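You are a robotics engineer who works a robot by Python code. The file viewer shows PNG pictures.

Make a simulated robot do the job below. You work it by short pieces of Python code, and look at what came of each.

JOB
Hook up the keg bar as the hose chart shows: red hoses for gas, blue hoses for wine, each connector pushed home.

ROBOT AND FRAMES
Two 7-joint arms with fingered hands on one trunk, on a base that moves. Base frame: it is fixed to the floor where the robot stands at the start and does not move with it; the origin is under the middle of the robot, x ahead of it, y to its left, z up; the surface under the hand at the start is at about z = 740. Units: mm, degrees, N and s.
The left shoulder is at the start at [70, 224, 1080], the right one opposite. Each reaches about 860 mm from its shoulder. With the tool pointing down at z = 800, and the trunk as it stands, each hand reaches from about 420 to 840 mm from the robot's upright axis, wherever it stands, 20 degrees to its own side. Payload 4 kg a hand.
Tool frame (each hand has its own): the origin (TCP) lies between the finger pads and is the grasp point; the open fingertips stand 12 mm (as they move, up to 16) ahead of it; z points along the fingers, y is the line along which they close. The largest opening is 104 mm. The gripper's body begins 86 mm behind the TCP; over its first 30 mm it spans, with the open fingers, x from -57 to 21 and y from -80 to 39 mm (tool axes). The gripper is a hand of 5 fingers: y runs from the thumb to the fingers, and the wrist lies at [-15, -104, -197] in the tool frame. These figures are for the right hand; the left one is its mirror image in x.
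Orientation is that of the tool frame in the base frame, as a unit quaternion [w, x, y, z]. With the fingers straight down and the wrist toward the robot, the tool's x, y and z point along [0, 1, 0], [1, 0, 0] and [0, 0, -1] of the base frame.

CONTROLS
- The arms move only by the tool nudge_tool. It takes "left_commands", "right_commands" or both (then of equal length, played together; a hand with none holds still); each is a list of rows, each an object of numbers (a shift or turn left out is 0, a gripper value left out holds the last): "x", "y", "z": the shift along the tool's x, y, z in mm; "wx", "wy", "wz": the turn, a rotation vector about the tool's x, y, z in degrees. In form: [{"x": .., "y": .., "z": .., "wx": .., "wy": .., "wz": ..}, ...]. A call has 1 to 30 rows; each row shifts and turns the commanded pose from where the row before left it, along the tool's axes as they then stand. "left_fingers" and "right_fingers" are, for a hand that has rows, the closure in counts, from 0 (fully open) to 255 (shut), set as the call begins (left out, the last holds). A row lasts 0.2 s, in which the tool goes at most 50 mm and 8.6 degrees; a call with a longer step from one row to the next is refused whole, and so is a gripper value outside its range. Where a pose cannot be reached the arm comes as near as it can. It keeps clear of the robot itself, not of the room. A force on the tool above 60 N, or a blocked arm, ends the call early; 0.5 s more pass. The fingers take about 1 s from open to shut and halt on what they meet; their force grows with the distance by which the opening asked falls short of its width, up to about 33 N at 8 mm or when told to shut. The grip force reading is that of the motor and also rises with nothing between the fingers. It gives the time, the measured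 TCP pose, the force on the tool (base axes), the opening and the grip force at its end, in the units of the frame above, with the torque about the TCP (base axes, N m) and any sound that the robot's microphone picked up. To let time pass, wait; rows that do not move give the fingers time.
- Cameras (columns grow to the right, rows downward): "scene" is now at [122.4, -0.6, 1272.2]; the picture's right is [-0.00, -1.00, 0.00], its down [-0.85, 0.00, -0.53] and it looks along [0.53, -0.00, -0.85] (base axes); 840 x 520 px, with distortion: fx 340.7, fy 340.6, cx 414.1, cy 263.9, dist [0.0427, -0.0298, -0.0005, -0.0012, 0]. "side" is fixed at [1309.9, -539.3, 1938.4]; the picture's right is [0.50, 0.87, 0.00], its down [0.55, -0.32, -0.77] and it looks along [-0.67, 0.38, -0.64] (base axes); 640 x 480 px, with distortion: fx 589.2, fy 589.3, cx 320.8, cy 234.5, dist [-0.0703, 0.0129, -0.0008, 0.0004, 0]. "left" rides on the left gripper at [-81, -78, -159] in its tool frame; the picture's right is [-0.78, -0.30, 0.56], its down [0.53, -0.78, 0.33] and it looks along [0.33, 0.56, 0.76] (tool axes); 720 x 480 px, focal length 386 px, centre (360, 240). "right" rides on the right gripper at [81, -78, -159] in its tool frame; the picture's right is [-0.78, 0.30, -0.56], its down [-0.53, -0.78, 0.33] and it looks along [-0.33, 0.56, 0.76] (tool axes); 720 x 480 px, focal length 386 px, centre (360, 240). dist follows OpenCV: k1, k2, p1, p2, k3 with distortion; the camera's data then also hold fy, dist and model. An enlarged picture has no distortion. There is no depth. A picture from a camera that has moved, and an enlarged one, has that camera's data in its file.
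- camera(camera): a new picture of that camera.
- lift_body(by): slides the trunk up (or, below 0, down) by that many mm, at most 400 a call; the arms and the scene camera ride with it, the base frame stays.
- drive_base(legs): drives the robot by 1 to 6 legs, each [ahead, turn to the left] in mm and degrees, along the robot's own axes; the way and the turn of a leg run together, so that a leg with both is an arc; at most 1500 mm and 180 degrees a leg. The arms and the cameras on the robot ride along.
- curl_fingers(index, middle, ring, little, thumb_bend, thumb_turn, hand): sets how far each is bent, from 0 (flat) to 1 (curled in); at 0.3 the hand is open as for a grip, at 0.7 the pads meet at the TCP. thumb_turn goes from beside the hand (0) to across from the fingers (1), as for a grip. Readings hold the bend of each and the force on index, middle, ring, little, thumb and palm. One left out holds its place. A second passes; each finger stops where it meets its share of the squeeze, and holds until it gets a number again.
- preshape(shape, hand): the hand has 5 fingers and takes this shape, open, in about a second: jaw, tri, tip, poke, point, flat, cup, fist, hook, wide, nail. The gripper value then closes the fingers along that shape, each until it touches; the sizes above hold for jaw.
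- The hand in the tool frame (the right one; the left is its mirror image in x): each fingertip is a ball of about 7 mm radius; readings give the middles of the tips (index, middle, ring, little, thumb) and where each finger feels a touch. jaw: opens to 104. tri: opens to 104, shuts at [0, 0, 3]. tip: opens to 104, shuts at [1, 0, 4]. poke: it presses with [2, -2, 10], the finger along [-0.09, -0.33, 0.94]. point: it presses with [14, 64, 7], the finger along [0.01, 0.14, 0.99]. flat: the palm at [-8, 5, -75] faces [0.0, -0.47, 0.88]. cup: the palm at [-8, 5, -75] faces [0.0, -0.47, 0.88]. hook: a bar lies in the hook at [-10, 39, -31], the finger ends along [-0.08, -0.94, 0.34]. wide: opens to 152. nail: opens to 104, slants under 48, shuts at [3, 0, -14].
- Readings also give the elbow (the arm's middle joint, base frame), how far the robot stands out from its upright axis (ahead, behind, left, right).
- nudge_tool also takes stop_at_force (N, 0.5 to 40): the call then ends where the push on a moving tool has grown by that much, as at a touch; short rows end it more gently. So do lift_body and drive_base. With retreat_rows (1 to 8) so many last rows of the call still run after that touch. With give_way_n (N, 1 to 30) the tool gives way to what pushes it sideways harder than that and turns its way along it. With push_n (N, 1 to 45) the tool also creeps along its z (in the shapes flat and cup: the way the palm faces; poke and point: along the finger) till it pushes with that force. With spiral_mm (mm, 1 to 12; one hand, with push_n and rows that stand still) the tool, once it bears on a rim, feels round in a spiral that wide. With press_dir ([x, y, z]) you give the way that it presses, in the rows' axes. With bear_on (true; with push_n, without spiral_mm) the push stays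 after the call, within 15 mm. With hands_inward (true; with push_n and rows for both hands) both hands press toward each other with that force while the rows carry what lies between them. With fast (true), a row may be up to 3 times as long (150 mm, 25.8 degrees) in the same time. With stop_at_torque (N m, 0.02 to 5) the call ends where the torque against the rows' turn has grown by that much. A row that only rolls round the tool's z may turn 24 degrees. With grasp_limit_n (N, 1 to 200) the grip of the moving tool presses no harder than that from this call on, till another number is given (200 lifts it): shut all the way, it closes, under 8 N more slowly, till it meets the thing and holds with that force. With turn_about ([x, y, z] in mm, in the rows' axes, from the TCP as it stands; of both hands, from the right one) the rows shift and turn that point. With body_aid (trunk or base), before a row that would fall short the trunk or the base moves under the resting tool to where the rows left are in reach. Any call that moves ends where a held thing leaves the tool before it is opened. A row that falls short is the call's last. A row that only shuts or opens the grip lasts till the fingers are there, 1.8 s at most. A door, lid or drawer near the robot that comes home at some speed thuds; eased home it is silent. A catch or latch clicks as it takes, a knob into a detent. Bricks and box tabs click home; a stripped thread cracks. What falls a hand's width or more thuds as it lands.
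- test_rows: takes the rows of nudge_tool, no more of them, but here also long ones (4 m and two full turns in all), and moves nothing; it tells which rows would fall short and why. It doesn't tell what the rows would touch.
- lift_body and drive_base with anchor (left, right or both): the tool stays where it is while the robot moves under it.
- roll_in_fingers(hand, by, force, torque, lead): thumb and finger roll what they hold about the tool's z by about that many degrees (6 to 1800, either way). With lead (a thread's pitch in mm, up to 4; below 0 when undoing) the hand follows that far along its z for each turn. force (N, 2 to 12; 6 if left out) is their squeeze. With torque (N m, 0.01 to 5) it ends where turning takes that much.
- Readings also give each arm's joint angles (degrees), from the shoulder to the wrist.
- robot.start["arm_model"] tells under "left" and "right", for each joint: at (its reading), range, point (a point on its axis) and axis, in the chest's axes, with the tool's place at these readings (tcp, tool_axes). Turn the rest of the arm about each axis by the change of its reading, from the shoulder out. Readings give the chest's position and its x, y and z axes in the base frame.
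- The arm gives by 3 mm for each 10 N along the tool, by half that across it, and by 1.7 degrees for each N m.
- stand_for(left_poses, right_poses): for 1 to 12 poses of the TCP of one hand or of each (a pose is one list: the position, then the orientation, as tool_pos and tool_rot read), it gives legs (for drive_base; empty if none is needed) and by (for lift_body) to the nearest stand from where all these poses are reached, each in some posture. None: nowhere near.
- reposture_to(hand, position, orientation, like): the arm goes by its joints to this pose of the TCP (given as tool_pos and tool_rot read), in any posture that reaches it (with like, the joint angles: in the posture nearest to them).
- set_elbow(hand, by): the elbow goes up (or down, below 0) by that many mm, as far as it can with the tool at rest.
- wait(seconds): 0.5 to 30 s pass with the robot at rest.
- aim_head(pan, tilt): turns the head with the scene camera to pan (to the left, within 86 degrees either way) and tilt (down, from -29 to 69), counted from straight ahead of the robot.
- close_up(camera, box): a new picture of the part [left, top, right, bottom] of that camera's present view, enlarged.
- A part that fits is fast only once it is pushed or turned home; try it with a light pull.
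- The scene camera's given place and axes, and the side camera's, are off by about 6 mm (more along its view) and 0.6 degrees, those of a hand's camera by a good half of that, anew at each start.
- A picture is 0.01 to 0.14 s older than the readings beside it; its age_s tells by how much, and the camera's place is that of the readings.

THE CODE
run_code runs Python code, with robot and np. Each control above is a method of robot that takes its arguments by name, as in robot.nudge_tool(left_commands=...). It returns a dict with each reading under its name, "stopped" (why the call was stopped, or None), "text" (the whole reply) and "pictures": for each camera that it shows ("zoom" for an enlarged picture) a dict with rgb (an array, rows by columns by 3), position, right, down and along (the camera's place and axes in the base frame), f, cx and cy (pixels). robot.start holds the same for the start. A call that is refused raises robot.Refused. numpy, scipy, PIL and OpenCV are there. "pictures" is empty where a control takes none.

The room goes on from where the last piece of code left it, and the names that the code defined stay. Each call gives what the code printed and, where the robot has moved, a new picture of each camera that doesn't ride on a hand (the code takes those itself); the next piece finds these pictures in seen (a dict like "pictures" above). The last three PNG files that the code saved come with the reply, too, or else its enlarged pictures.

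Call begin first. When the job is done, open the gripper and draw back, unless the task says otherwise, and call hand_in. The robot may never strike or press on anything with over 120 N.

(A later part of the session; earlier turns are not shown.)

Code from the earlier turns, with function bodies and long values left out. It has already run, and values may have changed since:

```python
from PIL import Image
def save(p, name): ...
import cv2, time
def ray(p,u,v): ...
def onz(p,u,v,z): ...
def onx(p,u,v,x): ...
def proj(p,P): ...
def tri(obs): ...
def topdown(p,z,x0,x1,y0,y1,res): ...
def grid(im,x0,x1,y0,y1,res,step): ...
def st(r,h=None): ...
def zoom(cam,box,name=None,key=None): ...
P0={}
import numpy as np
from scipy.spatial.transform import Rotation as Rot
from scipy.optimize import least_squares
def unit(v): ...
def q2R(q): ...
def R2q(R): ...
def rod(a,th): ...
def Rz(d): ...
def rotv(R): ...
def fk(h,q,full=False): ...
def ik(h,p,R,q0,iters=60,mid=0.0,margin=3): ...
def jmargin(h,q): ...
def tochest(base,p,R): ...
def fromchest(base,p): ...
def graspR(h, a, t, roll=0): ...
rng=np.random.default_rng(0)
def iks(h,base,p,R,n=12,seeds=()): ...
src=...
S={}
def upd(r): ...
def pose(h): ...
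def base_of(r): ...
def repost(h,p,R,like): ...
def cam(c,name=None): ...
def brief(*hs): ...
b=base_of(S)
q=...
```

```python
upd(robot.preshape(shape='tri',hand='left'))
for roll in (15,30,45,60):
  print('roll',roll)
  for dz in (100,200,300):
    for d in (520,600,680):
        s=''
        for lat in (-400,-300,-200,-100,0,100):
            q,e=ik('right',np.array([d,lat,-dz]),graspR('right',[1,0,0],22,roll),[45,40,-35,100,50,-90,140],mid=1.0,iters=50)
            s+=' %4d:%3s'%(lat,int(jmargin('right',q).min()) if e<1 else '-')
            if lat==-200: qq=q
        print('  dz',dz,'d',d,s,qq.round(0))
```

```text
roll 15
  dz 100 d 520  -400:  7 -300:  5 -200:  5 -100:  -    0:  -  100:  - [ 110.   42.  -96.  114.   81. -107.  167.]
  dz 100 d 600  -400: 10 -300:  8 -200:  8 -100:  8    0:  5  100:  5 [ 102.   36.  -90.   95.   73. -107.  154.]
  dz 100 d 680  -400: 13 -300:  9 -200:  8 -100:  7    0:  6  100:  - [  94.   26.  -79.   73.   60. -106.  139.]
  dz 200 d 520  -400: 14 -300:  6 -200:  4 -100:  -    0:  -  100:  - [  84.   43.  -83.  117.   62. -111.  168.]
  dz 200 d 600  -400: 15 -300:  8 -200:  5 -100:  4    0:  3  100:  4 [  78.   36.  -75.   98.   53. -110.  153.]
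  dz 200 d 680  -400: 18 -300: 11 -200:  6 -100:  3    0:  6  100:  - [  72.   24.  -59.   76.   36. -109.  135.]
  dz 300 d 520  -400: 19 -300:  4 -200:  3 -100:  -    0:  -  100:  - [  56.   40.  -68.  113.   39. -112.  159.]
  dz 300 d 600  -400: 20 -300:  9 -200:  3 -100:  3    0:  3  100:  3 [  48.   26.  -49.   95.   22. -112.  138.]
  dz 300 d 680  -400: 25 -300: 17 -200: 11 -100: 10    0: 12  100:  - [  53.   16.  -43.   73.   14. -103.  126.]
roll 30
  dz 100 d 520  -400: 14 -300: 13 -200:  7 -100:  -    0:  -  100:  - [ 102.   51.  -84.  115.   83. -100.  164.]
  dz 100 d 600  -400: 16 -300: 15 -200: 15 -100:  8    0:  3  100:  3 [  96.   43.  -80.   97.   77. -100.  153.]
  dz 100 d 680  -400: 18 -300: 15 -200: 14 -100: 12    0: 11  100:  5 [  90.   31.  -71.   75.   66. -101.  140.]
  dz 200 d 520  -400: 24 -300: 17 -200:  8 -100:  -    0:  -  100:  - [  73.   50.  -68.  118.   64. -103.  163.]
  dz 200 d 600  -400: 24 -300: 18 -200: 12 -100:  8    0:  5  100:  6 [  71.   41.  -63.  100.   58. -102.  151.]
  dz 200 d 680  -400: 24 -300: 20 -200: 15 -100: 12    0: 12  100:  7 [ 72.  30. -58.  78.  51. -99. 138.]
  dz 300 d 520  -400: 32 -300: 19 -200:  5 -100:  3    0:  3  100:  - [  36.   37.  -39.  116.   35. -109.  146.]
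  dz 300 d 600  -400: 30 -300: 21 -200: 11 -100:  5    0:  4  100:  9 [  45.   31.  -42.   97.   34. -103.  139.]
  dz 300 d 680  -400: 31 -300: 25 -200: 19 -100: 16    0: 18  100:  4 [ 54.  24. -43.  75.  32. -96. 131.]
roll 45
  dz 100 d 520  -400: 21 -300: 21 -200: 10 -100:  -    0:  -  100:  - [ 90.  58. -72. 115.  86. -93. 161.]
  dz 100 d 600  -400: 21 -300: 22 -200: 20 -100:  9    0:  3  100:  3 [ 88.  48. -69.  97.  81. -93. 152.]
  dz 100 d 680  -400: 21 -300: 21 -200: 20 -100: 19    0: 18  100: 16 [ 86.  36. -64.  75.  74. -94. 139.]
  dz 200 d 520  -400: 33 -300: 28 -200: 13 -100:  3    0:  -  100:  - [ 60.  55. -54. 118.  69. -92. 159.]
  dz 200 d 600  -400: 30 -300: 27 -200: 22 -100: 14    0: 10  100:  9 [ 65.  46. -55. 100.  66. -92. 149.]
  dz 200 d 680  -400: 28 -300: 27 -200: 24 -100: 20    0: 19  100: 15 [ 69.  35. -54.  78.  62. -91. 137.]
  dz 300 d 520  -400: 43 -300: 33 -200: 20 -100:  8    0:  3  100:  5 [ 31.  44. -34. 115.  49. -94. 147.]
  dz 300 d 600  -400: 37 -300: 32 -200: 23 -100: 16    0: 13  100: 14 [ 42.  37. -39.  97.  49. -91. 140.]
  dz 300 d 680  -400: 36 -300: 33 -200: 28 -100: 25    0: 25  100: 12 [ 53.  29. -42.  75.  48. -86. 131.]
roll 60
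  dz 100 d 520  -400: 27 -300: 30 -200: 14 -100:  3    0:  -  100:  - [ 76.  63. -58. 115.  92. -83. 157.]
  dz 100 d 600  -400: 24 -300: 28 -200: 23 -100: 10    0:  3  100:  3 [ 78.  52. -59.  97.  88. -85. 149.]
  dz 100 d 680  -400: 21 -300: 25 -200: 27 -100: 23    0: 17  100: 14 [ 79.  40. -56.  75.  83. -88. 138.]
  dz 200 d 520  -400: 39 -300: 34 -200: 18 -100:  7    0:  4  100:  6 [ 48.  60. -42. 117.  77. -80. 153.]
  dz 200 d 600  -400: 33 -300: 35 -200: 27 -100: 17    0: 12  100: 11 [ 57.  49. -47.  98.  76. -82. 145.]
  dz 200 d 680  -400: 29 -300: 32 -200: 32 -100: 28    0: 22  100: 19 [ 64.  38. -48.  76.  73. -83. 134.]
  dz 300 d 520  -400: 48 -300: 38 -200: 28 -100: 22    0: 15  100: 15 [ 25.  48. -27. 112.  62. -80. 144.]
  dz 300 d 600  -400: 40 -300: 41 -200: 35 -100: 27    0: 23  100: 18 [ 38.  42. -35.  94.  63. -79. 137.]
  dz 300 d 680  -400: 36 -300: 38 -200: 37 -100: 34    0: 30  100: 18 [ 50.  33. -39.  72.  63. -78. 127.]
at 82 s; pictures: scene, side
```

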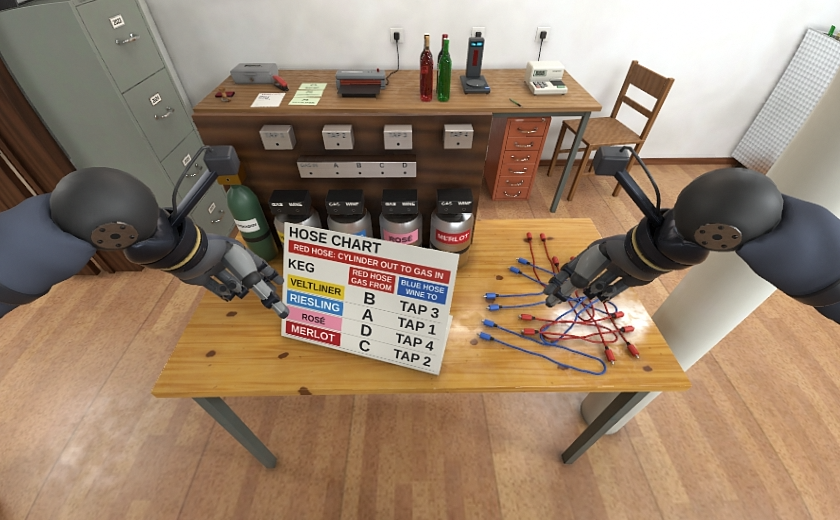

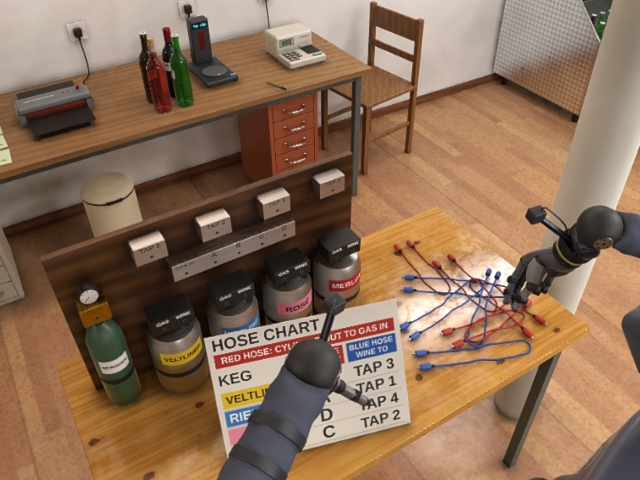

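```python
src = r'''
from scipy.spatial import cKDTree
def boxpts(lo,hi,s=8):
    ax=[np.linspace(l,h,max(2,int((h-l)/s)+1)) for l,h in zip(lo,hi)]; out=[]
    for k in range(3):
        for v in (lo[k],hi[k]):
            a=list(ax); a[k]=np.array([v]); out.append(np.stack(np.meshgrid(*a),-1).reshape(-1,3))
    return np.vstack(out)
def cylpts(c,r,z0,z1,s=10):
    th=np.arange(0,2*np.pi,s/r); zz=np.arange(z0,z1+1,s); T,Zz=np.meshgrid(th,zz)
    return np.stack([c[0]+r*np.cos(T),c[1]+r*np.sin(T),Zz],-1).reshape(-1,3)
def quadpts(a,b,c,d,n=50):
    u,v=np.meshgrid(np.linspace(0,1,n),np.linspace(0,1,n)); u=u.reshape(-1,1); v=v.reshape(-1,1)
    a,b,c,d=map(np.array,(a,b,c,d)); return (1-v)*((1-u)*a+u*b)+v*((1-u)*d+u*c)
OBS={}
def build_obs(PT,slope=-0.028):
    def sh(P,y0): P=P.copy(); P[:,0]+=slope*(P[:,1]-y0); return P
    x0=PT['B'][0]; y0=PT['B'][1]
    bar=[sh(boxpts([x0-62,-600,740],[x0-42,142,1168]),y0)]
    bar.append(sh(boxpts([x0-42,PT['IN'][1]-28,PT['B'][2]-13],[x0,PT['D'][1]+31,PT['B'][2]+32],4),y0))
    for k in ('T1','T2','T3','T4'):
        p=PT[k]; bar.append(boxpts(p+[-42,-35,-13],p+[0,35,32],4))
    for k in ('V','Ri','Ro','M'):
        p=(PT[k+'G']+PT[k+'W'])/2; bar.append(boxpts(p+[-64,-48,-13],p+[0,48,28],4)); bar.append(cylpts(p[:2]+[-33,0],62,740,915))
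    p=PT['OUT']; bar.append(boxpts(p+[-50,-30,-14],p+[0,30,32],4)); bar.append(boxpts(p+[-35,-20,32],p+[-3,20,75],4)); bar.append(cylpts(p[:2]+[-25,0],42,740,990))
    OBS['bar']=cKDTree(np.vstack(bar))
    TL,TR,BR,BL=map(np.array,CHART)
    ch=[quadpts(TL,TR,BR,BL,70)]
    n=unit(np.cross(TR-TL,[0,0,1.]))*-1
    for f in (0.2,0.8):
        b=BL+(BR-BL)*f; tp=b+0.65*(TL-BL); ch.append(quadpts(b,b+n*165,tp,tp,25))
    OBS['chart']=cKDTree(np.vstack(ch))
    OBS['pillar']=cKDTree(cylpts((526,735),72,700,1800))
HS=np.array([[0,-19,2.5,7],[0,-30,-18,9],[3,-42,-45,13],[3,-42,-75,19],[9,19,3.5,7],[-9,19,3.5,7],[9,30,-14,9],[-9,30,-14,9],[10,42,-36,10],[-9,42,-36,10],
 [-27,24,-28,11],[-26,0,-32,10],[-44,22,-38,11],[-42,0,-42,10],[12,35,-72,13],[-8,35,-72,13],[-26,35,-72,13],[-44,32,-74,13],[0,-5,-95,22],[-35,-5,-95,22],[0,-45,-120,24],[-33,-45,-120,24],
 [-15,-65,-148,42],[-15,-104,-197,52],[85,-85,-168,29],[45,-85,-168,12]],float)
def hand_sph(h,p,R):
    s=HS.copy()
    if h=='left': s[:,0]*=-1
    return s[:,:3]@R.T+p, s[:,3]
def arm_sph(h,base,q):
    _,_,pts,_=fk(h,q,True); w=fromchest(base,pts); f=np.linspace(0,1,8)[:,None]
    return np.vstack([w[1]+(w[3]-w[1])*f,w[3]+(w[5]-w[3])*f]), np.r_[np.full(8,60.),np.full(8,52.)]
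def clear(C,r):
    out={}
    for k,t in OBS.items():
        d=t.query(C)[0]-r; i=int(d.argmin()); out[k]=(round(float(d[i])),i)
    d=C[:,2]-r-740; i=int(d.argmin()); out['table']=(round(float(d[i])),i)
    return out
def interp(p0,R0,p1,R1,step=35,astep=6):
    w=rotv(R0.T@R1); n=int(max(1,np.ceil(np.linalg.norm(p1-p0)/step),np.ceil(np.degrees(np.linalg.norm(w))/astep)))
    return [(p0+(p1-p0)*k/n, R0@Rot.from_rotvec(w*k/n).as_matrix()) for k in range(1,n+1)]
def path(h,wps,step=35,astep=6,start=None):
    p,R=start or pose(h); out=[]
    for p1,R1 in wps:
        p1=p if p1 is None else np.array(p1,float); R1=R if R1 is None else R1
        out+=interp(p,R,p1,R1,step,astep); p,R=p1,R1
    return out
def torows(p,R,P):
    rows=[]
    for p1,R1 in P:
        s=R.T@(p1-p); w=np.degrees(rotv(R.T@R1)); rows.append(dict(zip(('x','y','z','wx','wy','wz'),[float(v) for v in np.r_[s,w]]))); p,R=p1,R1
    return rows
def sim(h,P,base=None,q=None,other=True):
    base=base or base_of(S); q=np.array(S[h+'_joint angles']) if q is None else q; worst={}; jm=999; em=0
    o='left' if h=='right' else 'right'
    if other:
        a,b=hand_sph(o,*pose(o)); c,d=arm_sph(o,base,S[o+'_joint angles']); OC=np.vstack([a,c]); Or=np.r_[b,d]
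    for p,R in P:
        q,e=ik(h,*tochest(base,p,R),q,iters=20,mid=0.5); em=max(em,e); jm=min(jm,jmargin(h,q).min())
        a,b=hand_sph(h,p,R); c,d=arm_sph(h,base,q); C=np.vstack([a,c]); r=np.r_[b,d]
        cl=clear(C,r)
        if other:
            D=np.linalg.norm(C[:,None]-OC[None],axis=2)-r[:,None]-Or[None]; cl['other']=(round(float(D.min())),int(D.argmin()//len(Or)))
        for k,v in cl.items():
            if k not in worst or v[0]<worst[k][0]: worst[k]=v
    return dict(err=round(float(em),1),jm=round(float(jm)),q=q.round(0),**worst)
def go(h,wps,step=35,astep=6,minc=15,check=True,fix=0,fingers=None,quiet=True,**kw):
    P=path(h,wps,step,astep)
    if check:
        s=sim(h,P)
        bad=s['err']>4 or min(s[k][0] for k in ('bar','chart','pillar','other'))<minc or s['table'][0]<min(minc,15)-6
        if bad or not quiet: print('sim',h,s)
        if bad: raise Exception('path not clear')
    rows=torows(*pose(h),P)
    for i in range(0,len(rows),30):
        a={h+'_commands':rows[i:i+30]}
        if fingers is not None: a[h+'_fingers']=int(fingers)
        r=upd(robot.nudge_tool(**a,**kw))
        if r['stopped']: print('STOPPED',r['stopped']); return r
    p1,R1=P[-1]
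    for _ in range(fix):
        p,R=pose(h)
        if np.linalg.norm(p1-p)<0.6 and np.degrees(np.linalg.norm(rotv(R.T@R1)))<0.4: break
        if np.linalg.norm(p1-p)>15: break
        r=upd(robot.nudge_tool(**{h+'_commands':torows(p,R,interp(p,R,p1,R1))+[{}]}))
    p,R=pose(h); e=np.linalg.norm(p1-p); ea=np.degrees(np.linalg.norm(rotv(R.T@R1)))
    if e>5 or ea>2.5: print('OFF',h,round(e,1),round(ea,1),r['text'][:300])
    return r
def wrap(a): return (a+180)%360-180
def drive_to(x,y,hd,back=None):
    bx,by,bh=S['robot x, y, heading']; d=np.hypot(x-bx,y-by); legs=[]
    if d>15:
        dr=np.degrees(np.arctan2(y-by,x-bx))
        if back is None: back=abs(wrap(dr-bh))>90
        if back: dr=dr+180; d=-d
        legs+=[[0,float(wrap(dr-bh))],[float(d),0]]; bh=dr
    legs.append([0,float(wrap(hd-bh))])
    legs=[l for l in legs if abs(l[0])>1 or abs(l[1])>0.5]
    if legs:
        r=upd(robot.drive_base(legs=legs))
        if r['stopped']: print('STOPPED',r['stopped'])
    print('base',S['robot x, y, heading'])
'''
open('lib3.py','w').write(src); exec(src)
P0['T2']=(P0['T1']+P0['T3'])/2; P0['A']=2*P0['B']-P0['C']; P0['VG']=P0['VW']+[1.3,-47.8,0.2]
CHART=[[508,-359,1008],[600,44,1002],[752,6,744],[655,-400,744]]
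build_obs(P0)
upd(robot.nudge_tool(left_commands=[{}],right_commands=[{}],left_fingers=180,right_fingers=180))
for h in ('left','right'):
    p,R=pose(h); go(h,[(p+[0,0,60],R)],quiet=False)
drive_to(1080,-200,181.5)
brief('left','right')
upd(robot.aim_head(pan=0,tilt=35))
```

```text
sim left {'err': 0.0, 'jm': 17, 'q': array([ 80.,  65., -60., 126.,  85., -89., 102.]), 'bar': (424, 8), 'chart': (296, 8), 'pillar': (925, 24), 'table': (396, 5), 'other': (330, 26)}
sim right {'err': 0.0, 'jm': 17, 'q': array([ 80.,  66., -60., 126.,  85., -89., 101.]), 'bar': (436, 8), 'chart': (269, 4), 'pillar': (457, 33), 'table': (396, 5), 'other': (330, 26)}
base [1083.5, -197.6, -179.0]
t 93.6 stopped None base [1084.9 -200.9 -179.  1300.6]
  left [637.7, -406.2, 1187.7] [-0.289, 0.852, -0.43, -0.079] F [0.1, 0.4, -0.7] gap 30.2 grip 0.0 q [74.0, 64.0, -53.0, 126.0, 84.0, -92.0, 101.0]
  right [632.1, -8.6, 1186.4] [-0.073, -0.444, 0.844, -0.291] F [-0.3, -0.9, 0.3] gap 28.7 grip 0.0 q [75.0, 64.0, -54.0, 126.0, 84.0, -92.0, 101.0]
at 95 s; pictures: scene, side
```

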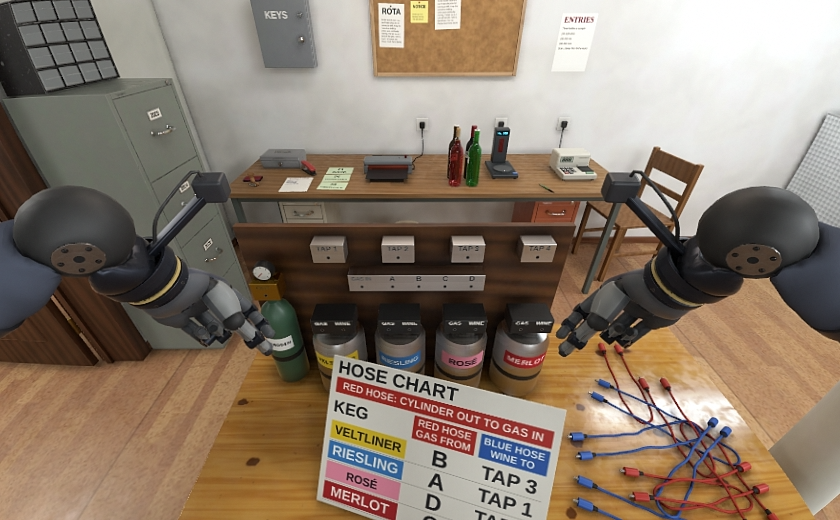

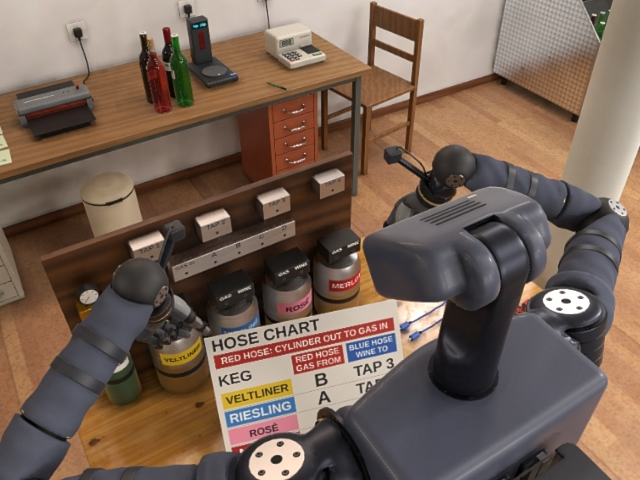

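```python
src = r'''
CAL={}
def corr(p,c):
    # apply mount correction of camera c to picture p
    if c not in CAL or p.get('corr'): return p
    d=CAL[c]; M=np.array([p['right'],p['down'],p['along']]).T; U,_,V=np.linalg.svd(M); M=U@V
    q=dict(p); q['position']=np.array(p['position'])+M@d[:3]; M2=M@Rot.from_rotvec(np.radians(d[3:6])).as_matrix()
    q['right'],q['down'],q['along']=M2.T; q['corr']=True; q['cam']=c; return q
def projN(p,P):
    q=np.asarray(P,float)-np.array(p['position'])
    cz=q@np.array(p['along']); x=(q@np.array(p['right']))/cz; y=(q@np.array(p['down']))/cz
    if p.get('dist') is not None:
        k1,k2,p1,p2,k3=p['dist']; r2=x*x+y*y; f=1+k1*r2+k2*r2*r2+k3*r2**3
        x,y=x*f+2*p1*x*y+p2*(r2+2*x*x), y*f+p1*(r2+2*y*y)+2*p2*x*y
    return np.stack([p['f']*x+p['cx'],p.get('fy',p['f'])*y+p['cy']],-1)
def rectify(p,C,eu,ev,hw,hh,res):
    us=np.arange(-hw,hw+1e-6,res); vs=np.arange(-hh,hh+1e-6,res); U,V=np.meshgrid(us,vs)
    uv=projN(p,np.array(C)+U[...,None]*np.array(eu)+V[...,None]*np.array(ev)).astype(np.float32)
    return cv2.remap(np.asarray(p['rgb']).astype(np.uint8),uv[...,0],uv[...,1],cv2.INTER_LINEAR)
NRM=unit([1,0.028,0]); EU=np.cross([0,0,1.],NRM); EV=np.array([0,0,-1.])
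def findhole(p,C,dark,win=11,res=0.2):
    hw=win+6; im=rectify(p,C,EU,EV,hw,hw,res); g=cv2.GaussianBlur(im.astype(np.float32).mean(2),(0,0),1.0)
    n=g.shape[0]; m=int(round(6/res)); th=np.arange(16)*np.pi/8
    def ringv(r): 
        out=[]
        for t in th:
            M=np.float32([[1,0,-r/res*np.cos(t)],[0,1,-r/res*np.sin(t)]]); out.append(cv2.warpAffine(g,M,(n,n))[m:n-m,m:n-m])
        return np.array(out)
    if dark: D=ringv(3.4)-(ringv(2.2)+ringv(4.7))/2; D=D/(ringv(3.4)+20)
    else: D=(ringv(3.9)-ringv(2.3)); D=D/(ringv(3.9)+20)
    D=np.sort(D,0); sc=D[:8].mean(0)
    j,i=np.unravel_index(sc.argmax(),sc.shape); mx=sc[j,i]
    w=np.clip(sc-0.8*mx,0,None); J,I=np.indices(sc.shape); w=w*(np.hypot(J-j,I-i)<8)
    if w.sum()<=0: return None
    j2,i2=(w*J).sum()/w.sum(),(w*I).sum()/w.sum()
    X=np.array(C)+EU*((i2+m)*res-hw)+EV*((j2+m)*res-hw)
    cv2.circle(im,(int(round(i2+m)),int(round(j2+m))),int(5/res),(0,255,0),1)
    return projN(p,X),float(mx),im,X
SZ={'scene':(840,520),'side':(640,480),'left':(720,480),'right':(720,480)}
def zoom_at(c,X,half_mm=None,mag=None,full=None,name=None):
    full=corr(full or cam(c),c); W,H=SZ[c]; u=projN(full,X)
    if mag is None:
        d=(np.array(X)-full['position'])@full['along']; hh=half_mm*full['f']/d; mag=min(6,max(1,H/2/hh))
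    w,h=W/mag/2,H/mag/2; cx=np.clip(u[0],w,W-w); cy=np.clip(u[1],h,H-h)
    p=zoom(c,[cx-w,cy-h,cx+w,cy+h],name); p['cam']=c; return p
def tile(ims,nc,name):
    h,w=ims[0].shape[:2]; ims=list(ims)+[np.zeros_like(ims[0])]*((-len(ims))%nc)
    Image.fromarray(np.vstack([np.hstack(ims[i:i+nc]) for i in range(0,len(ims),nc)])).save(name)
def observe(c,PT,win=11,keys=None):
    full=cam(c); fc=corr(full,c); W,H=SZ[c]; out=[]
    for k in (keys or PT):
        X=PT[k]; u=projN(fc,X); d=unit(fc['position']-X)
        if not(25<u[0]<W-25 and 25<u[1]<H-25) or (X-fc['position'])@fc['along']<50 or d@NRM<0.35: continue
        p=zoom_at(c,X,mag=5,full=full); f=findhole(corr(p,c),X,k[-1] in 'GW',win)
        if f is None: continue
        meta={a:b for a,b in p.items() if a!='rgb'}
        cv2.putText(f[2],'%s %.2f'%(k,f[1]),(2,12),0,0.45,(255,255,0),1)
        out.append(dict(c=c,k=k,p=meta,uv=f[0],s=f[1],im=f[2],X=f[3],t=S['t']))
    return out
'''
open('lib4.py','w').write(src); exec(src)
t0=time.time(); o=observe('scene',P0); print(time.time()-t0)
tile([a['im'] for a in o],6,'a.png')
for a in o: print(a['k'],round(a['s'],2),(a['X']-P0[a['k']]).round(1))
OB=list(o)
```

```text
21.890336751937866
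OUT 0.63 [ 0.1 -1.9  1.6]
T1 0.66 [ 0.1 -2.2  1. ]
IN 0.58 [ 0.1 -2.1  0.8]
B 0.62 [ 0.1 -2.2  1. ]
C 0.68 [ 0.  -1.8  0.4]
D 0.68 [ 0.  -1.5  0.4]
T4 0.69 [ 0.  -1.7  0.2]
T3 0.58 [ 0.1 -2.2  0.6]
VW 0.62 [ 0.1 -2.   1. ]
RiG 0.57 [ 0.1 -2.1  1. ]
RiW 0.57 [ 0.  -1.7  1. ]
RoG 0.57 [ 0.  -1.7  0.6]
RoW 0.53 [ 0.  -1.7  0.4]
MG 0.61 [ 0.  -1.2 -0.3]
MW 0.59 [ 0.  -1.2 -0.3]
T2 0.61 [ 0.1 -2.5  0.8]
A 0.66 [ 0.1 -2.2  1.6]
VG 0.62 [ 0.  -1.6  1.1]
at 95 s; pictures: a.png
```

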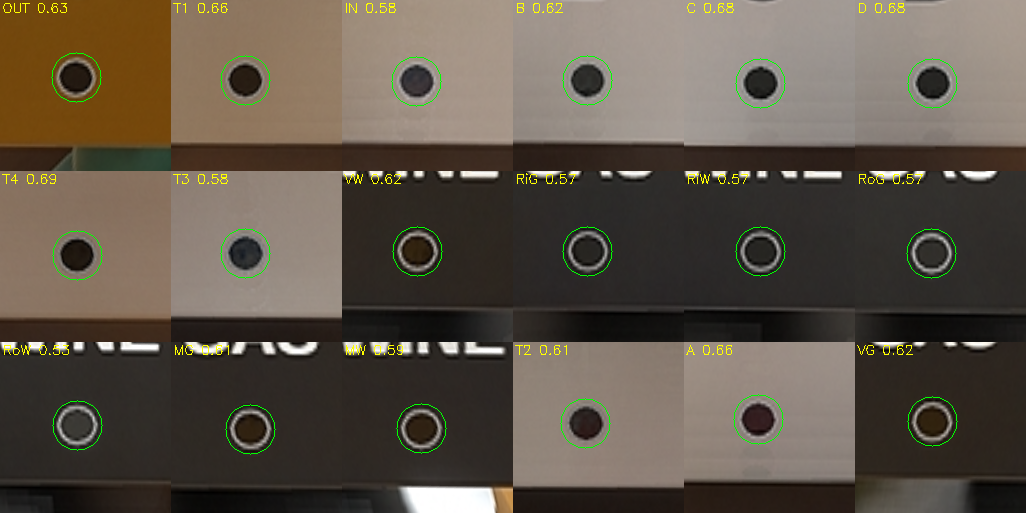

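```python
src=r'''
def observe(c,PT,win=11,keys=None,mag=3.5):
    full=cam(c); fc=corr(full,c); W,H=SZ[c]; out=[]; zs=[]
    for k in (keys or PT):
        X=PT[k]; u=projN(fc,X); d=unit(fc['position']-X)
        if not(25<u[0]<W-25 and 25<u[1]<H-25) or (X-fc['position'])@fc['along']<50 or d@NRM<0.35: continue
        p=None
        cs=np.array([X+EU*a*(win+5)+EV*b*(win+5) for a in(-1,1) for b in(-1,1)])
        for z in zs:
            v=projN(corr(z,c),cs)
            if (v>0).all() and (v[:,0]<W).all() and (v[:,1]<H).all(): p=z
        if p is None: p=zoom_at(c,X,mag=mag,full=full); zs.append(p)
        f=findhole(corr(p,c),X,k[-1] in 'GW',win)
        if f is None: continue
        meta={a:b for a,b in p.items() if a!='rgb'}
        cv2.putText(f[2],'%s %.2f'%(k,f[1]),(2,12),0,0.45,(255,255,0),1)
        out.append(dict(c=c,k=k,p=meta,uv=f[0],s=f[1],im=f[2],X=f[3],t=S['t']))
    print(c,[(a['k'],round(a['s'],2)) for a in out])
    return out
'''
open('lib4.py','a').write(src); exec(src)
t0=time.time()
upd(robot.aim_head(pan=30,tilt=55)); OB+=observe('scene',P0)
upd(robot.aim_head(pan=-30,tilt=20)); OB+=observe('scene',P0)
upd(robot.lift_body(by=120))
upd(robot.aim_head(pan=25,tilt=25)); OB+=observe('scene',P0)
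upd(robot.aim_head(pan=-20,tilt=60)); OB+=observe('scene',P0)
OB+=observe('side',P0,win=13,mag=5)
upd(robot.lift_body(by=-170))
upd(robot.aim_head(pan=0,tilt=30)); OB+=observe('scene',P0)
print(time.time()-t0); brief('left','right')
```

```text
scene [('OUT', 0.11), ('T1', 0.68), ('IN', 0.61), ('B', 0.63), ('C', 0.67), ('D', 0.71), ('T4', 0.74), ('T3', 0.68), ('VW', 0.62), ('RiG', 0.6), ('RiW', 0.59), ('RoG', 0.61), ('RoW', 0.55), ('MG', 0.62), ('MW', 0.6), ('T2', 0.58), ('A', 0.62), ('VG', 0.62)]
scene [('T1', 0.67), ('IN', 0.68), ('B', 0.64), ('C', 0.71), ('D', 0.71), ('T4', 0.73), ('T3', 0.65), ('RiW', 0.6), ('RoG', 0.6), ('RoW', 0.57), ('MG', 0.61), ('MW', 0.62), ('T2', 0.62), ('A', 0.67)]
scene [('OUT', 0.04), ('T1', 0.68), ('IN', 0.7), ('B', 0.73), ('C', 0.83), ('D', 0.82), ('T4', 0.68), ('T3', 0.72), ('VW', 0.64), ('RiG', 0.58), ('RiW', 0.57), ('RoG', 0.58), ('T2', 0.69), ('A', 0.82), ('VG', 0.61)]
scene [('OUT', 0.66), ('T1', 0.7), ('IN', 0.68), ('B', 0.8), ('C', 0.82), ('D', 0.8), ('T4', 0.75), ('T3', 0.73), ('VW', 0.61), ('RiG', 0.57), ('RiW', 0.59), ('RoG', 0.54), ('RoW', 0.52), ('MG', 0.58), ('MW', 0.54), ('T2', 0.66), ('A', 0.79), ('VG', 0.58)]
side [('OUT', 0.59), ('T1', 0.05), ('IN', 0.1), ('B', 0.67), ('C', 0.78), ('D', 0.78), ('T4', 0.66), ('T3', 0.66), ('VW', 0.55), ('RiG', 0.53), ('RiW', 0.53), ('RoG', 0.49), ('RoW', 0.49), ('MG', 0.53), ('MW', 0.53), ('T2', 0.55), ('A', 0.79), ('VG', 0.56)]
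scene [('OUT', 0.66), ('T1', 0.72), ('IN', 0.61), ('B', 0.62), ('C', 0.64), ('D', 0.71), ('T4', 0.76), ('T3', 0.66), ('VW', 0.62), ('RiG', 0.59), ('RiW', 0.59), ('RoG', 0.6), ('RoW', 0.53), ('MG', 0.66), ('MW', 0.62), ('T2', 0.65), ('A', 0.68), ('VG', 0.63)]
41.18789291381836
t 107.3 stopped None base [1083.3 -199.5 -179.  1250. ]
  left [637.9, -404.9, 1137.8] [-0.289, 0.852, -0.43, -0.079] F [0.0, -0.4, 0.3] gap 30.2 grip 0.1 q [75.0, 64.0, -54.0, 126.0, 84.0, -92.0, 101.0]
  right [630.3, -9.4, 1137.4] [-0.073, -0.444, 0.844, -0.291] F [-0.4, 0.9, 0.6] gap 28.7 grip 0.1 q [75.0, 64.0, -54.0, 126.0, 84.0, -92.0, 101.0]
at 107 s; pictures: scene, side, 122_zoom.png, 123_zoom.png, 124_zoom.png
```

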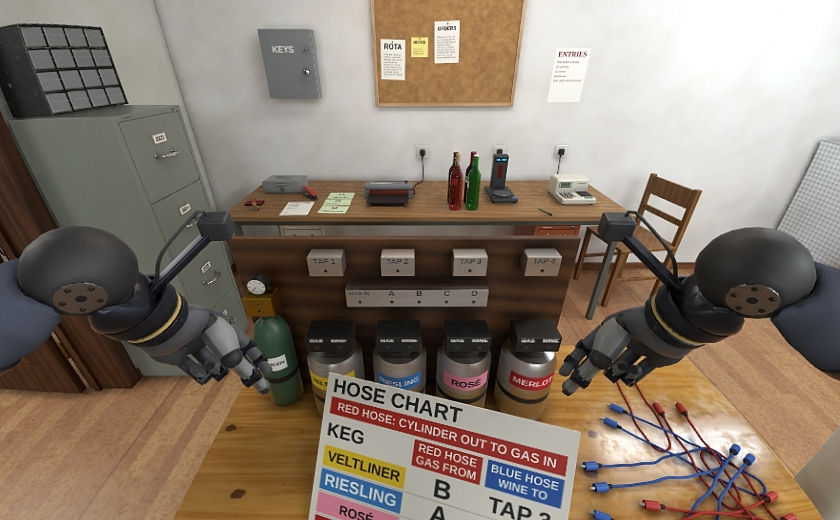

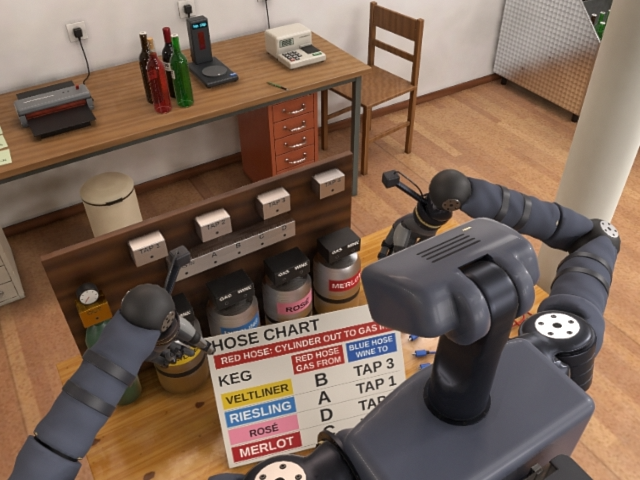

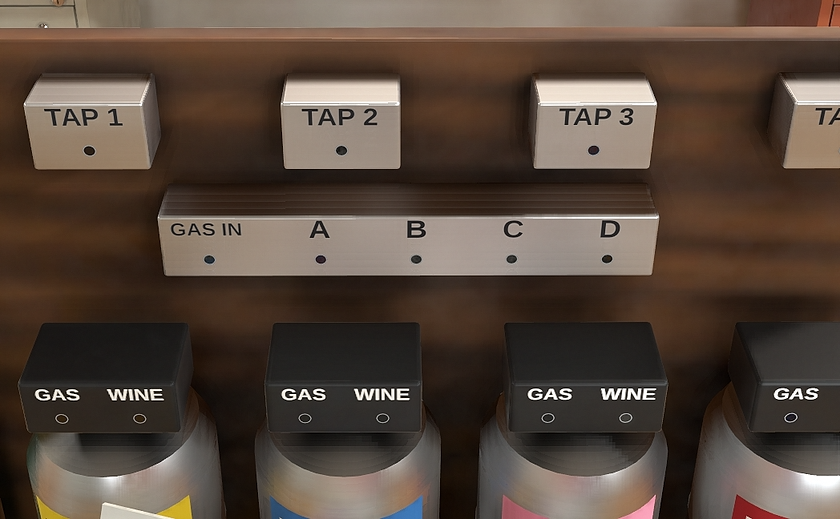

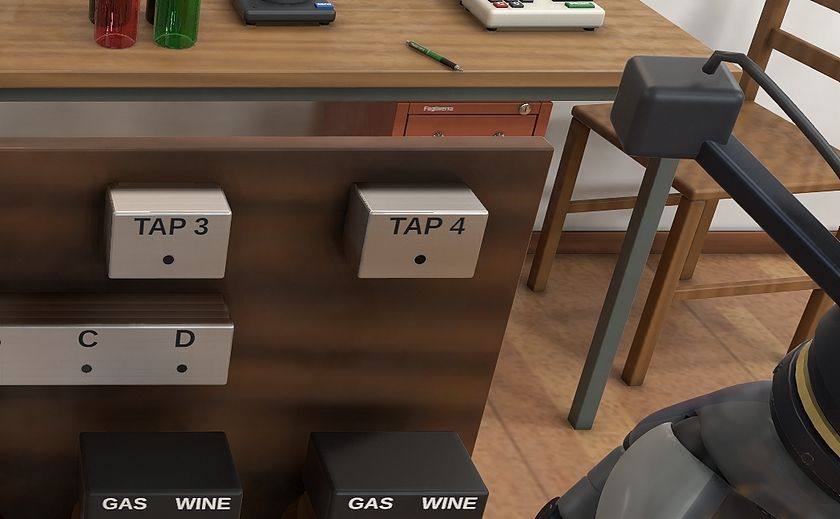

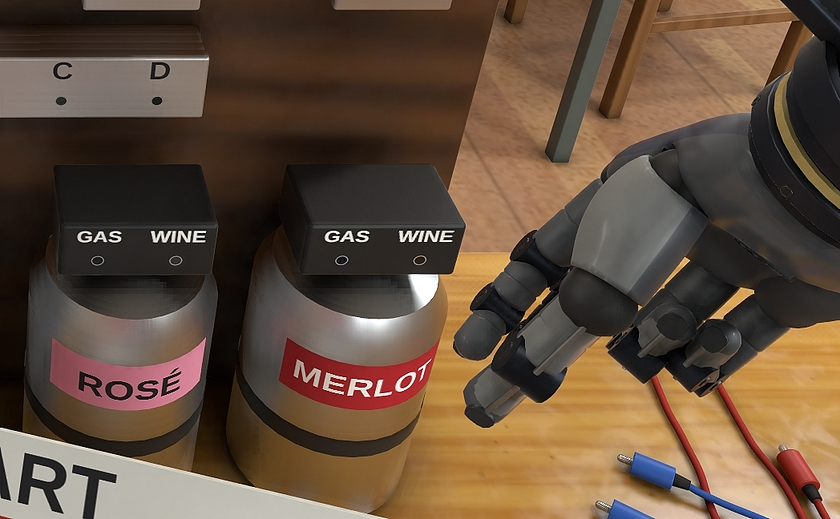

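```python
src=r'''
def handcam(h,p,R):
    sg=1 if h=='right' else -1
    return dict(position=p+R@[81*sg,-78,-159],right=R@[-.78,.30*sg,-.56*sg],down=R@[-.53*sg,-.78,.33],along=R@[-.33*sg,.56,.76],f=386,cx=360,cy=240)
def blank(name='n.png'): Image.new('RGB',(8,8)).save(name)
'''
open('lib4.py','a').write(src); exec(src)
HOME={h:pose(h) for h in('left','right')}
def nvis(h,p,R):
    c=handcam(h,p,R); X=np.array(list(P0.values())); u=projN(c,X); d=c['position']-X; d/=np.linalg.norm(d,axis=1)[:,None]
    uu=u[:,0] if h=='right' else 720-u[:,0]
    ok=(uu>30)&(uu<690)&(u[:,1]>30)&(u[:,1]<450)&~((uu>330)&(u[:,1]>150))&(d@NRM>0.5)&((X-c['position'])@c['along']>100)
    return int(ok.sum())
plans={}
for h,sg in (('right',1),('left',-1)):
    L=[]
    for yaw,t,roll,pos in [(0,55,50,[520,90,1110]),(10,60,90,[520,110,1090]),(45,70,40,[540,90,1120]),(80,60,10,[540,100,1130]),(-10,45,60,[500,140,1100]),(90,20,70,[530,110,1090])]:
        a=Rz(181.5+yaw*sg)@[1,0,0]
        R=graspR(h,a,t,roll*sg) if yaw<60 else graspR(h,a,t-30 if t>30 else 0,-sg*(55 if t>30 else 50))
        p=np.array([pos[0],-220+sg*pos[1],pos[2]],float)
        print(h,yaw,nvis(h,p,R),handcam(h,p,R)['along'].round(2),sim(h,path(h,[(p,R)])))
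        L.append((p,R))
    plans[h]=L
```

```text
right 0 10 [-0.43 -0.19 -0.88] {'err': 14.9, 'jm': 3, 'q': array([  41.,   13.,  -36.,  122.,   11., -112.,  169.]), 'bar': (157, 4), 'chart': (70, 12), 'pillar': (398, 33), 'table': (217, 33), 'other': (224, 23)}
right 10 11 [-0.35 -0.75 -0.56] {'err': 0.0, 'jm': 4, 'q': array([ 22.,   7.,  -6., 124.,  35., -94., 166.]), 'bar': (139, 4), 'chart': (37, 9), 'pillar': (400, 33), 'table': (154, 33), 'other': (279, 13)}
right 45 10 [-0.46 -0.39 -0.8 ] {'err': 0.0, 'jm': 14, 'q': array([ 41.,  37., -37., 130.,  34., -82., 150.]), 'bar': (172, 6), 'chart': (69, 12), 'pillar': (400, 33), 'table': (254, 33), 'other': (258, 0)}
right 80 8 [-1.    0.05 -0.01] {'err': 1.3, 'jm': 3, 'q': array([ 30.,  42., -49., 133., -27., -55.,  84.]), 'bar': (186, 5), 'chart': (101, 1), 'pillar': (399, 33), 'table': (236, 33), 'other': (235, 24)}
right -10 7 [-0.36 -0.34 -0.87] {'err': 0.7, 'jm': 3, 'q': array([  39.,   16.,  -23.,  119.,   22., -112.,  169.]), 'bar': (134, 4), 'chart': (65, 12), 'pillar': (399, 33), 'table': (214, 33), 'other': (289, 23)}
right 90 10 [-0.95  0.31 -0.06] {'err': 0.0, 'jm': 7, 'q': array([ 42.,  36., -64., 130., -27., -80.,  71.]), 'bar': (162, 5), 'chart': (65, 1), 'pillar': (397, 33), 'table': (250, 33), 'other': (178, 24)}
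left 0 10 [-0.44  0.17 -0.88] {'err': 12.8, 'jm': 3, 'q': array([  41.,   16.,  -34.,  122.,   13., -112.,  169.]), 'bar': (151, 4), 'chart': (74, 7), 'pillar': (940, 23), 'table': (220, 33), 'other': (241, 23)}
left 10 9 [-0.39  0.73 -0.56] {'err': 0.0, 'jm': 4, 'q': array([ 22.,  10.,  -4., 123.,  38., -93., 166.]), 'bar': (132, 4), 'chart': (42, 8), 'pillar': (973, 12), 'table': (156, 33), 'other': (299, 13)}
left 45 10 [-0.48  0.37 -0.8 ] {'err': 0.0, 'jm': 14, 'q': array([ 40.,  41., -36., 130.,  37., -80., 150.]), 'bar': (166, 6), 'chart': (84, 7), 'pillar': (954, 0), 'table': (264, 33), 'other': (281, 0)}
left 80 10 [-0.99 -0.11 -0.01] {'err': 1.2, 'jm': 3, 'q': array([ 29.,  45., -46., 133., -26., -53.,  86.]), 'bar': (181, 5), 'chart': (103, 0), 'pillar': (946, 24), 'table': (243, 33), 'other': (252, 24)}
left -10 5 [-0.38  0.32 -0.87] {'err': 0.0, 'jm': 3, 'q': array([  38.,   16.,  -20.,  119.,   22., -112.,  167.]), 'bar': (128, 4), 'chart': (61, 7), 'pillar': (1002, 13), 'table': (212, 33), 'other': (306, 41)}
left 90 9 [-0.93 -0.35 -0.06] {'err': 0.0, 'jm': 7, 'q': array([ 41.,  40., -62., 131., -26., -79.,  72.]), 'bar': (155, 5), 'chart': (64, 0), 'pillar': (892, 24), 'table': (257, 33), 'other': (195, 24)}
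at 107 s; pictures: none, as the robot has not moved
```

```python
def search_views(h,n=5):
    sg=1 if h=='right' else -1; b=base_of(S); C=[]; q0=np.array(S[h+'_joint angles'])
    for _ in range(6000):
        q=np.array([rng.uniform(40,95),rng.uniform(25,70),rng.uniform(-85,-35),rng.uniform(80,125),rng.uniform(-10,100),rng.uniform(-95,-25),rng.uniform(30,150)])
        pc,Rc=fk(h,q); p=fromchest(b,pc); R=Rz(b[2])@Rc
        if not(430<p[0]<600 and 1040<p[2]<1200 and -60<sg*(p[1]+220)<220): continue
        nv=nvis(h,p,R)
        if nv<7: continue
        cl=clear(*hand_sph(h,p,R))
        if min(v[0] for v in cl.values())<50: continue
        C.append((nv,p,R,q))
    C.sort(key=lambda c:-c[0]); sel=[C[0]]
    while len(sel)<n:
        sel.append(max(C,key=lambda c:min(np.linalg.norm(rotv(c[2].T@s[2])) for s in sel)))
    print(len(C)); return sel
for h,sg in (('right',1),('left',-1)):
    sel=search_views(h)
    for nv,p,R,q in sel:
        try:
            go(h,[(p,R)],minc=30,step=45,astep=8); upd(robot.wait(seconds=0.5))
            OB+=observe(h,P0,win=8,mag=2)
        except Exception as e: print(e)
    go(h,[HOME[h]],minc=30,step=45,astep=8)
brief('left','right'); blank()
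```

```text
155
right [('IN', 0.6), ('B', 0.59), ('C', 0.52), ('D', 0.55), ('T4', 0.01), ('T3', 0.66), ('VW', 0.43), ('RiG', 0.51), ('RiW', 0.49), ('RoG', 0.49), ('RoW', 0.48), ('MG', 0.49), ('MW', 0.49), ('T2', 0.62), ('A', 0.58)]
right [('T1', 0.36), ('IN', 0.37), ('B', 0.54), ('C', 0.56), ('D', 0.54), ('T3', 0.7), ('RiG', 0.18), ('RiW', 0.29), ('RoG', 0.01), ('RoW', 0.0), ('MG', 0.54), ('MW', 0.57), ('T2', 0.55), ('A', 0.45)]
right [('B', 0.56), ('C', 0.53), ('D', 0.64), ('T4', 0.67), ('T3', 0.53), ('RiG', 0.5), ('RiW', 0.48), ('RoG', 0.46), ('RoW', 0.44), ('MG', 0.38), ('MW', 0.1), ('A', 0.55)]
right [('OUT', 0.22), ('T1', 0.51), ('IN', 0.5), ('B', 0.54), ('C', 0.01), ('D', 0.53), ('T3', 0.63), ('VW', 0.22), ('RiG', 0.0), ('RiW', 0.01), ('RoG', 0.06), ('RoW', 0.0), ('MG', 0.0), ('T2', 0.63), ('A', 0.52), ('VG', 0.2)]
right [('T1', 0.02), ('IN', 0.51), ('B', 0.62), ('C', 0.64), ('D', 0.56), ('T3', 0.76), ('T2', 0.59), ('A', 0.51)]
152
left [('T1', 0.0), ('IN', 0.54), ('B', 0.64), ('C', 0.69), ('D', 0.67), ('T4', 0.67), ('T3', 0.62), ('VW', 0.39), ('RiG', 0.49), ('RiW', 0.48), ('RoG', 0.49), ('RoW', 0.47), ('T2', 0.71), ('A', 0.6)]
left [('IN', 0.0), ('B', 0.0), ('C', 0.0), ('D', 0.01), ('T4', 0.0), ('T3', 0.0), ('VW', 0.0), ('RiG', 0.0), ('RiW', 0.0), ('RoG', 0.0), ('RoW', 0.0), ('T2', 0.0), ('A', 0.0), ('VG', 0.0)]
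left [('OUT', 0.0), ('T1', 0.0), ('IN', 0.03), ('B', 0.52), ('VW', 0.0), ('RiG', 0.48), ('RiW', 0.5), ('T2', 0.8), ('A', 0.6), ('VG', 0.0)]
left [('OUT', 0.0), ('T1', 0.01), ('IN', 0.02), ('B', 0.02), ('C', 0.02), ('D', 0.02), ('VW', 0.0), ('RiG', 0.01), ('RiW', 0.01), ('RoG', 0.01), ('RoW', 0.01), ('MG', 0.01), ('T2', 0.03), ('A', 0.02), ('VG', 0.0)]
left [('T1', 0.08), ('IN', 0.0), ('B', 0.0), ('C', 0.18), ('D', 0.49), ('T4', 0.46), ('T3', 0.08), ('VW', 0.0), ('RiG', 0.0), ('RiW', 0.0), ('RoG', 0.31), ('RoW', 0.3), ('MG', 0.21), ('MW', 0.18), ('T2', 0.01), ('A', 0.11), ('VG', 0.0)]
t 143.9 stopped None base [1083.4 -197.8 -179.  1250.1]
  left [637.3, -406.2, 1137.1] [-0.288, 0.851, -0.431, -0.078] F [-0.8, 0.1, -1.0] gap 30.2 grip 0.2 q [73.0, 63.0, -51.0, 126.0, 83.0, -93.0, 101.0]
  right [629.9, -9.1, 1137.3] [-0.075, -0.444, 0.844, -0.291] F [-0.5, 0.3, -0.3] gap 28.7 grip 0.1 q [63.0, 58.0, -39.0, 126.0, 80.0, -100.0, 100.0]
at 144 s; pictures: scene, side, n.png
```

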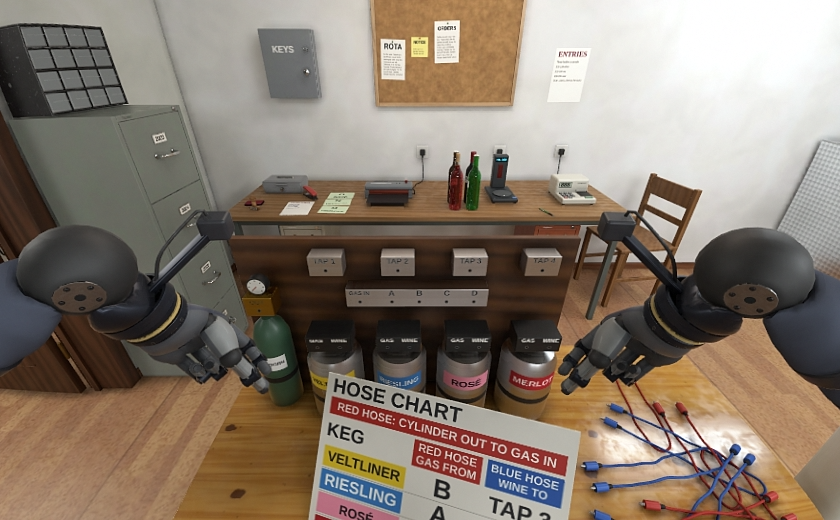

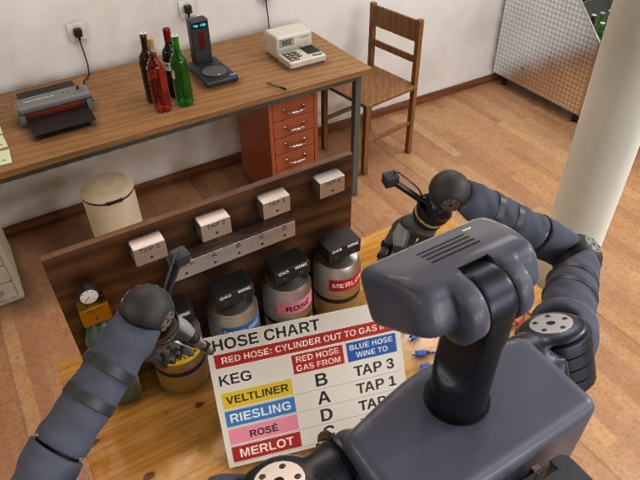

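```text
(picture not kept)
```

```python
src=r'''
def bundle(OB,PT,thr=0.35,verbose=True):
    obs=[o for o in OB if o['s']>thr]; keys=list(PT); cams=['scene','side','left','right']
    frames=sorted({(o['c'],o['t']) for o in obs}); fi={f:i for i,f in enumerate(frames)}
    M=[];pos=[];dc=[]
    for o in obs:
        p=o['p']; m=np.array([p['right'],p['down'],p['along']]).T; U,_,V=np.linalg.svd(m); M.append(U@V); pos.append(p['position'])
        dc.append([(o['uv'][0]-p['cx'])/p['f'],(o['uv'][1]-p['cy'])/p['f']])
    M=np.array(M);pos=np.array(pos);dc=np.array(dc); ci=np.array([cams.index(o['c']) for o in obs]); ki=np.array([keys.index(o['k']) for o in obs]); ff=np.array([fi[(o['c'],o['t'])] for o in obs])
    nk=len(keys); nf=len(frames)
    def un(x): return x[:24].reshape(4,6),x[24:24+3*nk].reshape(nk,3),x[24+3*nk:].reshape(nf,6)
    def res(x,raw=False):
        D,X,F=un(x); d=D[ci]+(0 if raw else F[ff])
        q=np.einsum('nij,ni->nj',M,X[ki]-pos)-d[:,:3]; q=Rot.from_rotvec(-np.radians(d[:,3:])).apply(q)
        e=q[:,:2]-dc*q[:,2:]
        if raw: return e
        sg=np.array([[6,6,9,.6,.6,.6],[6,6,9,.6,.6,.6],[4,4,5,.4,.4,.4],[4,4,5,.4,.4,.4]])
        return np.r_[e.ravel()/0.2,(D/sg).ravel(),(F/np.array([.4,.4,.4,.05,.05,.05])).ravel()]
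    x0=np.r_[np.zeros(24),np.array([PT[k] for k in keys]).ravel(),np.zeros(6*nf)]
    s=least_squares(res,x0,loss='soft_l1',f_scale=3); D,X,F=un(s.x); e=res(s.x,True); e2=res(s.x)[:2*len(obs)].reshape(-1,2)*0.2
    if verbose:
        for i,c in enumerate(cams): print(c,D[i],(ci==i).sum(),'rms',np.sqrt((e[ci==i]**2).mean()).round(2),np.sqrt((e2[ci==i]**2).mean()).round(2))
        for f,i in fi.items(): print(f,(ff==i).sum(),e[ff==i].mean(0),e[ff==i].std(0))
        for k,x in zip(keys,X): print(k,x)
    return {c:D[i] for i,c in enumerate(cams)},{k:X[i] for i,k in enumerate(keys)}
'''
open('lib4.py','a').write(src); exec(src)
C1,P1=bundle(OB,P0)
```

```text
scene [ 1.22  1.72 -3.42  0.07 -0.39 -0.16] 99 rms 0.22 0.03
side [-0.98  5.08 -5.85 -0.07 -0.41  0.35] 16 rms 0.07 0.03
left [2.11 2.64 9.25 0.03 0.23 0.43] 20 rms 0.66 0.08
right [-4.17  3.01  2.25  0.16  0.04  0.08] 49 rms 0.45 0.05
('left', 130.2) 13 [-0.87 -0.23] [0.2  0.21]
('left', 136.6) 5 [0.61 0.79] [0.17 0.19]
('left', 141.7) 2 [ 0.2  -0.53] [0.04 0.06]
('right', 110.6) 14 [-0.72 -0.66] [0.11 0.11]
('right', 114.4) 10 [ 0.02 -0.15] [0.1  0.03]
('right', 117.0) 11 [0.2  0.51] [0.08 0.05]
('right', 119.4) 7 [0.28 0.42] [0.06 0.04]
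('right', 122.9) 7 [ 0.21 -0.15] [0.08 0.13]
('scene', 94.8) 18 [-0.12 -0.08] [0.03 0.04]
('scene', 96.1) 17 [ 0.1  -0.02] [0.03 0.06]
('scene', 97.8) 14 [ 0.01 -0.11] [0.05 0.06]
('scene', 101.6) 14 [ 0.11 -0.59] [0.05 0.03]
('scene', 103.1) 18 [-0.16  0.34] [0.09 0.09]
('scene', 107.3) 18 [-0.1   0.02] [0.05 0.03]
('side', 103.1) 16 [-0.08  0.03] [0.03 0.03]
OUT [ 366.22 -545.93 1031.35]
T1 [ 337.03 -401.4  1115.31]
IN [ 335.35 -336.24 1035.25]
B [ 331.94 -206.01 1035.35]
C [ 330.33 -145.93 1035.43]
D [ 328.76  -85.84 1035.49]
T4 [ 325.34   49.32 1115.69]
T3 [ 329.38 -100.85 1115.68]
VW [ 396.42 -375.72  958.01]
RiG [ 393.61 -273.56  958.01]
RiW [ 392.33 -225.45  958.01]
RoG [ 389.62 -123.24  958.08]
RoW [388.35 -75.15 958.1 ]
MG [385.69  26.96 958.19]
MW [384.33  75.1  958.07]
T2 [ 333.3  -251.03 1115.54]
A [ 333.59 -266.11 1035.35]
VG [ 397.89 -423.81  958.15]
at 144 s; pictures: none, as the robot has not moved
```

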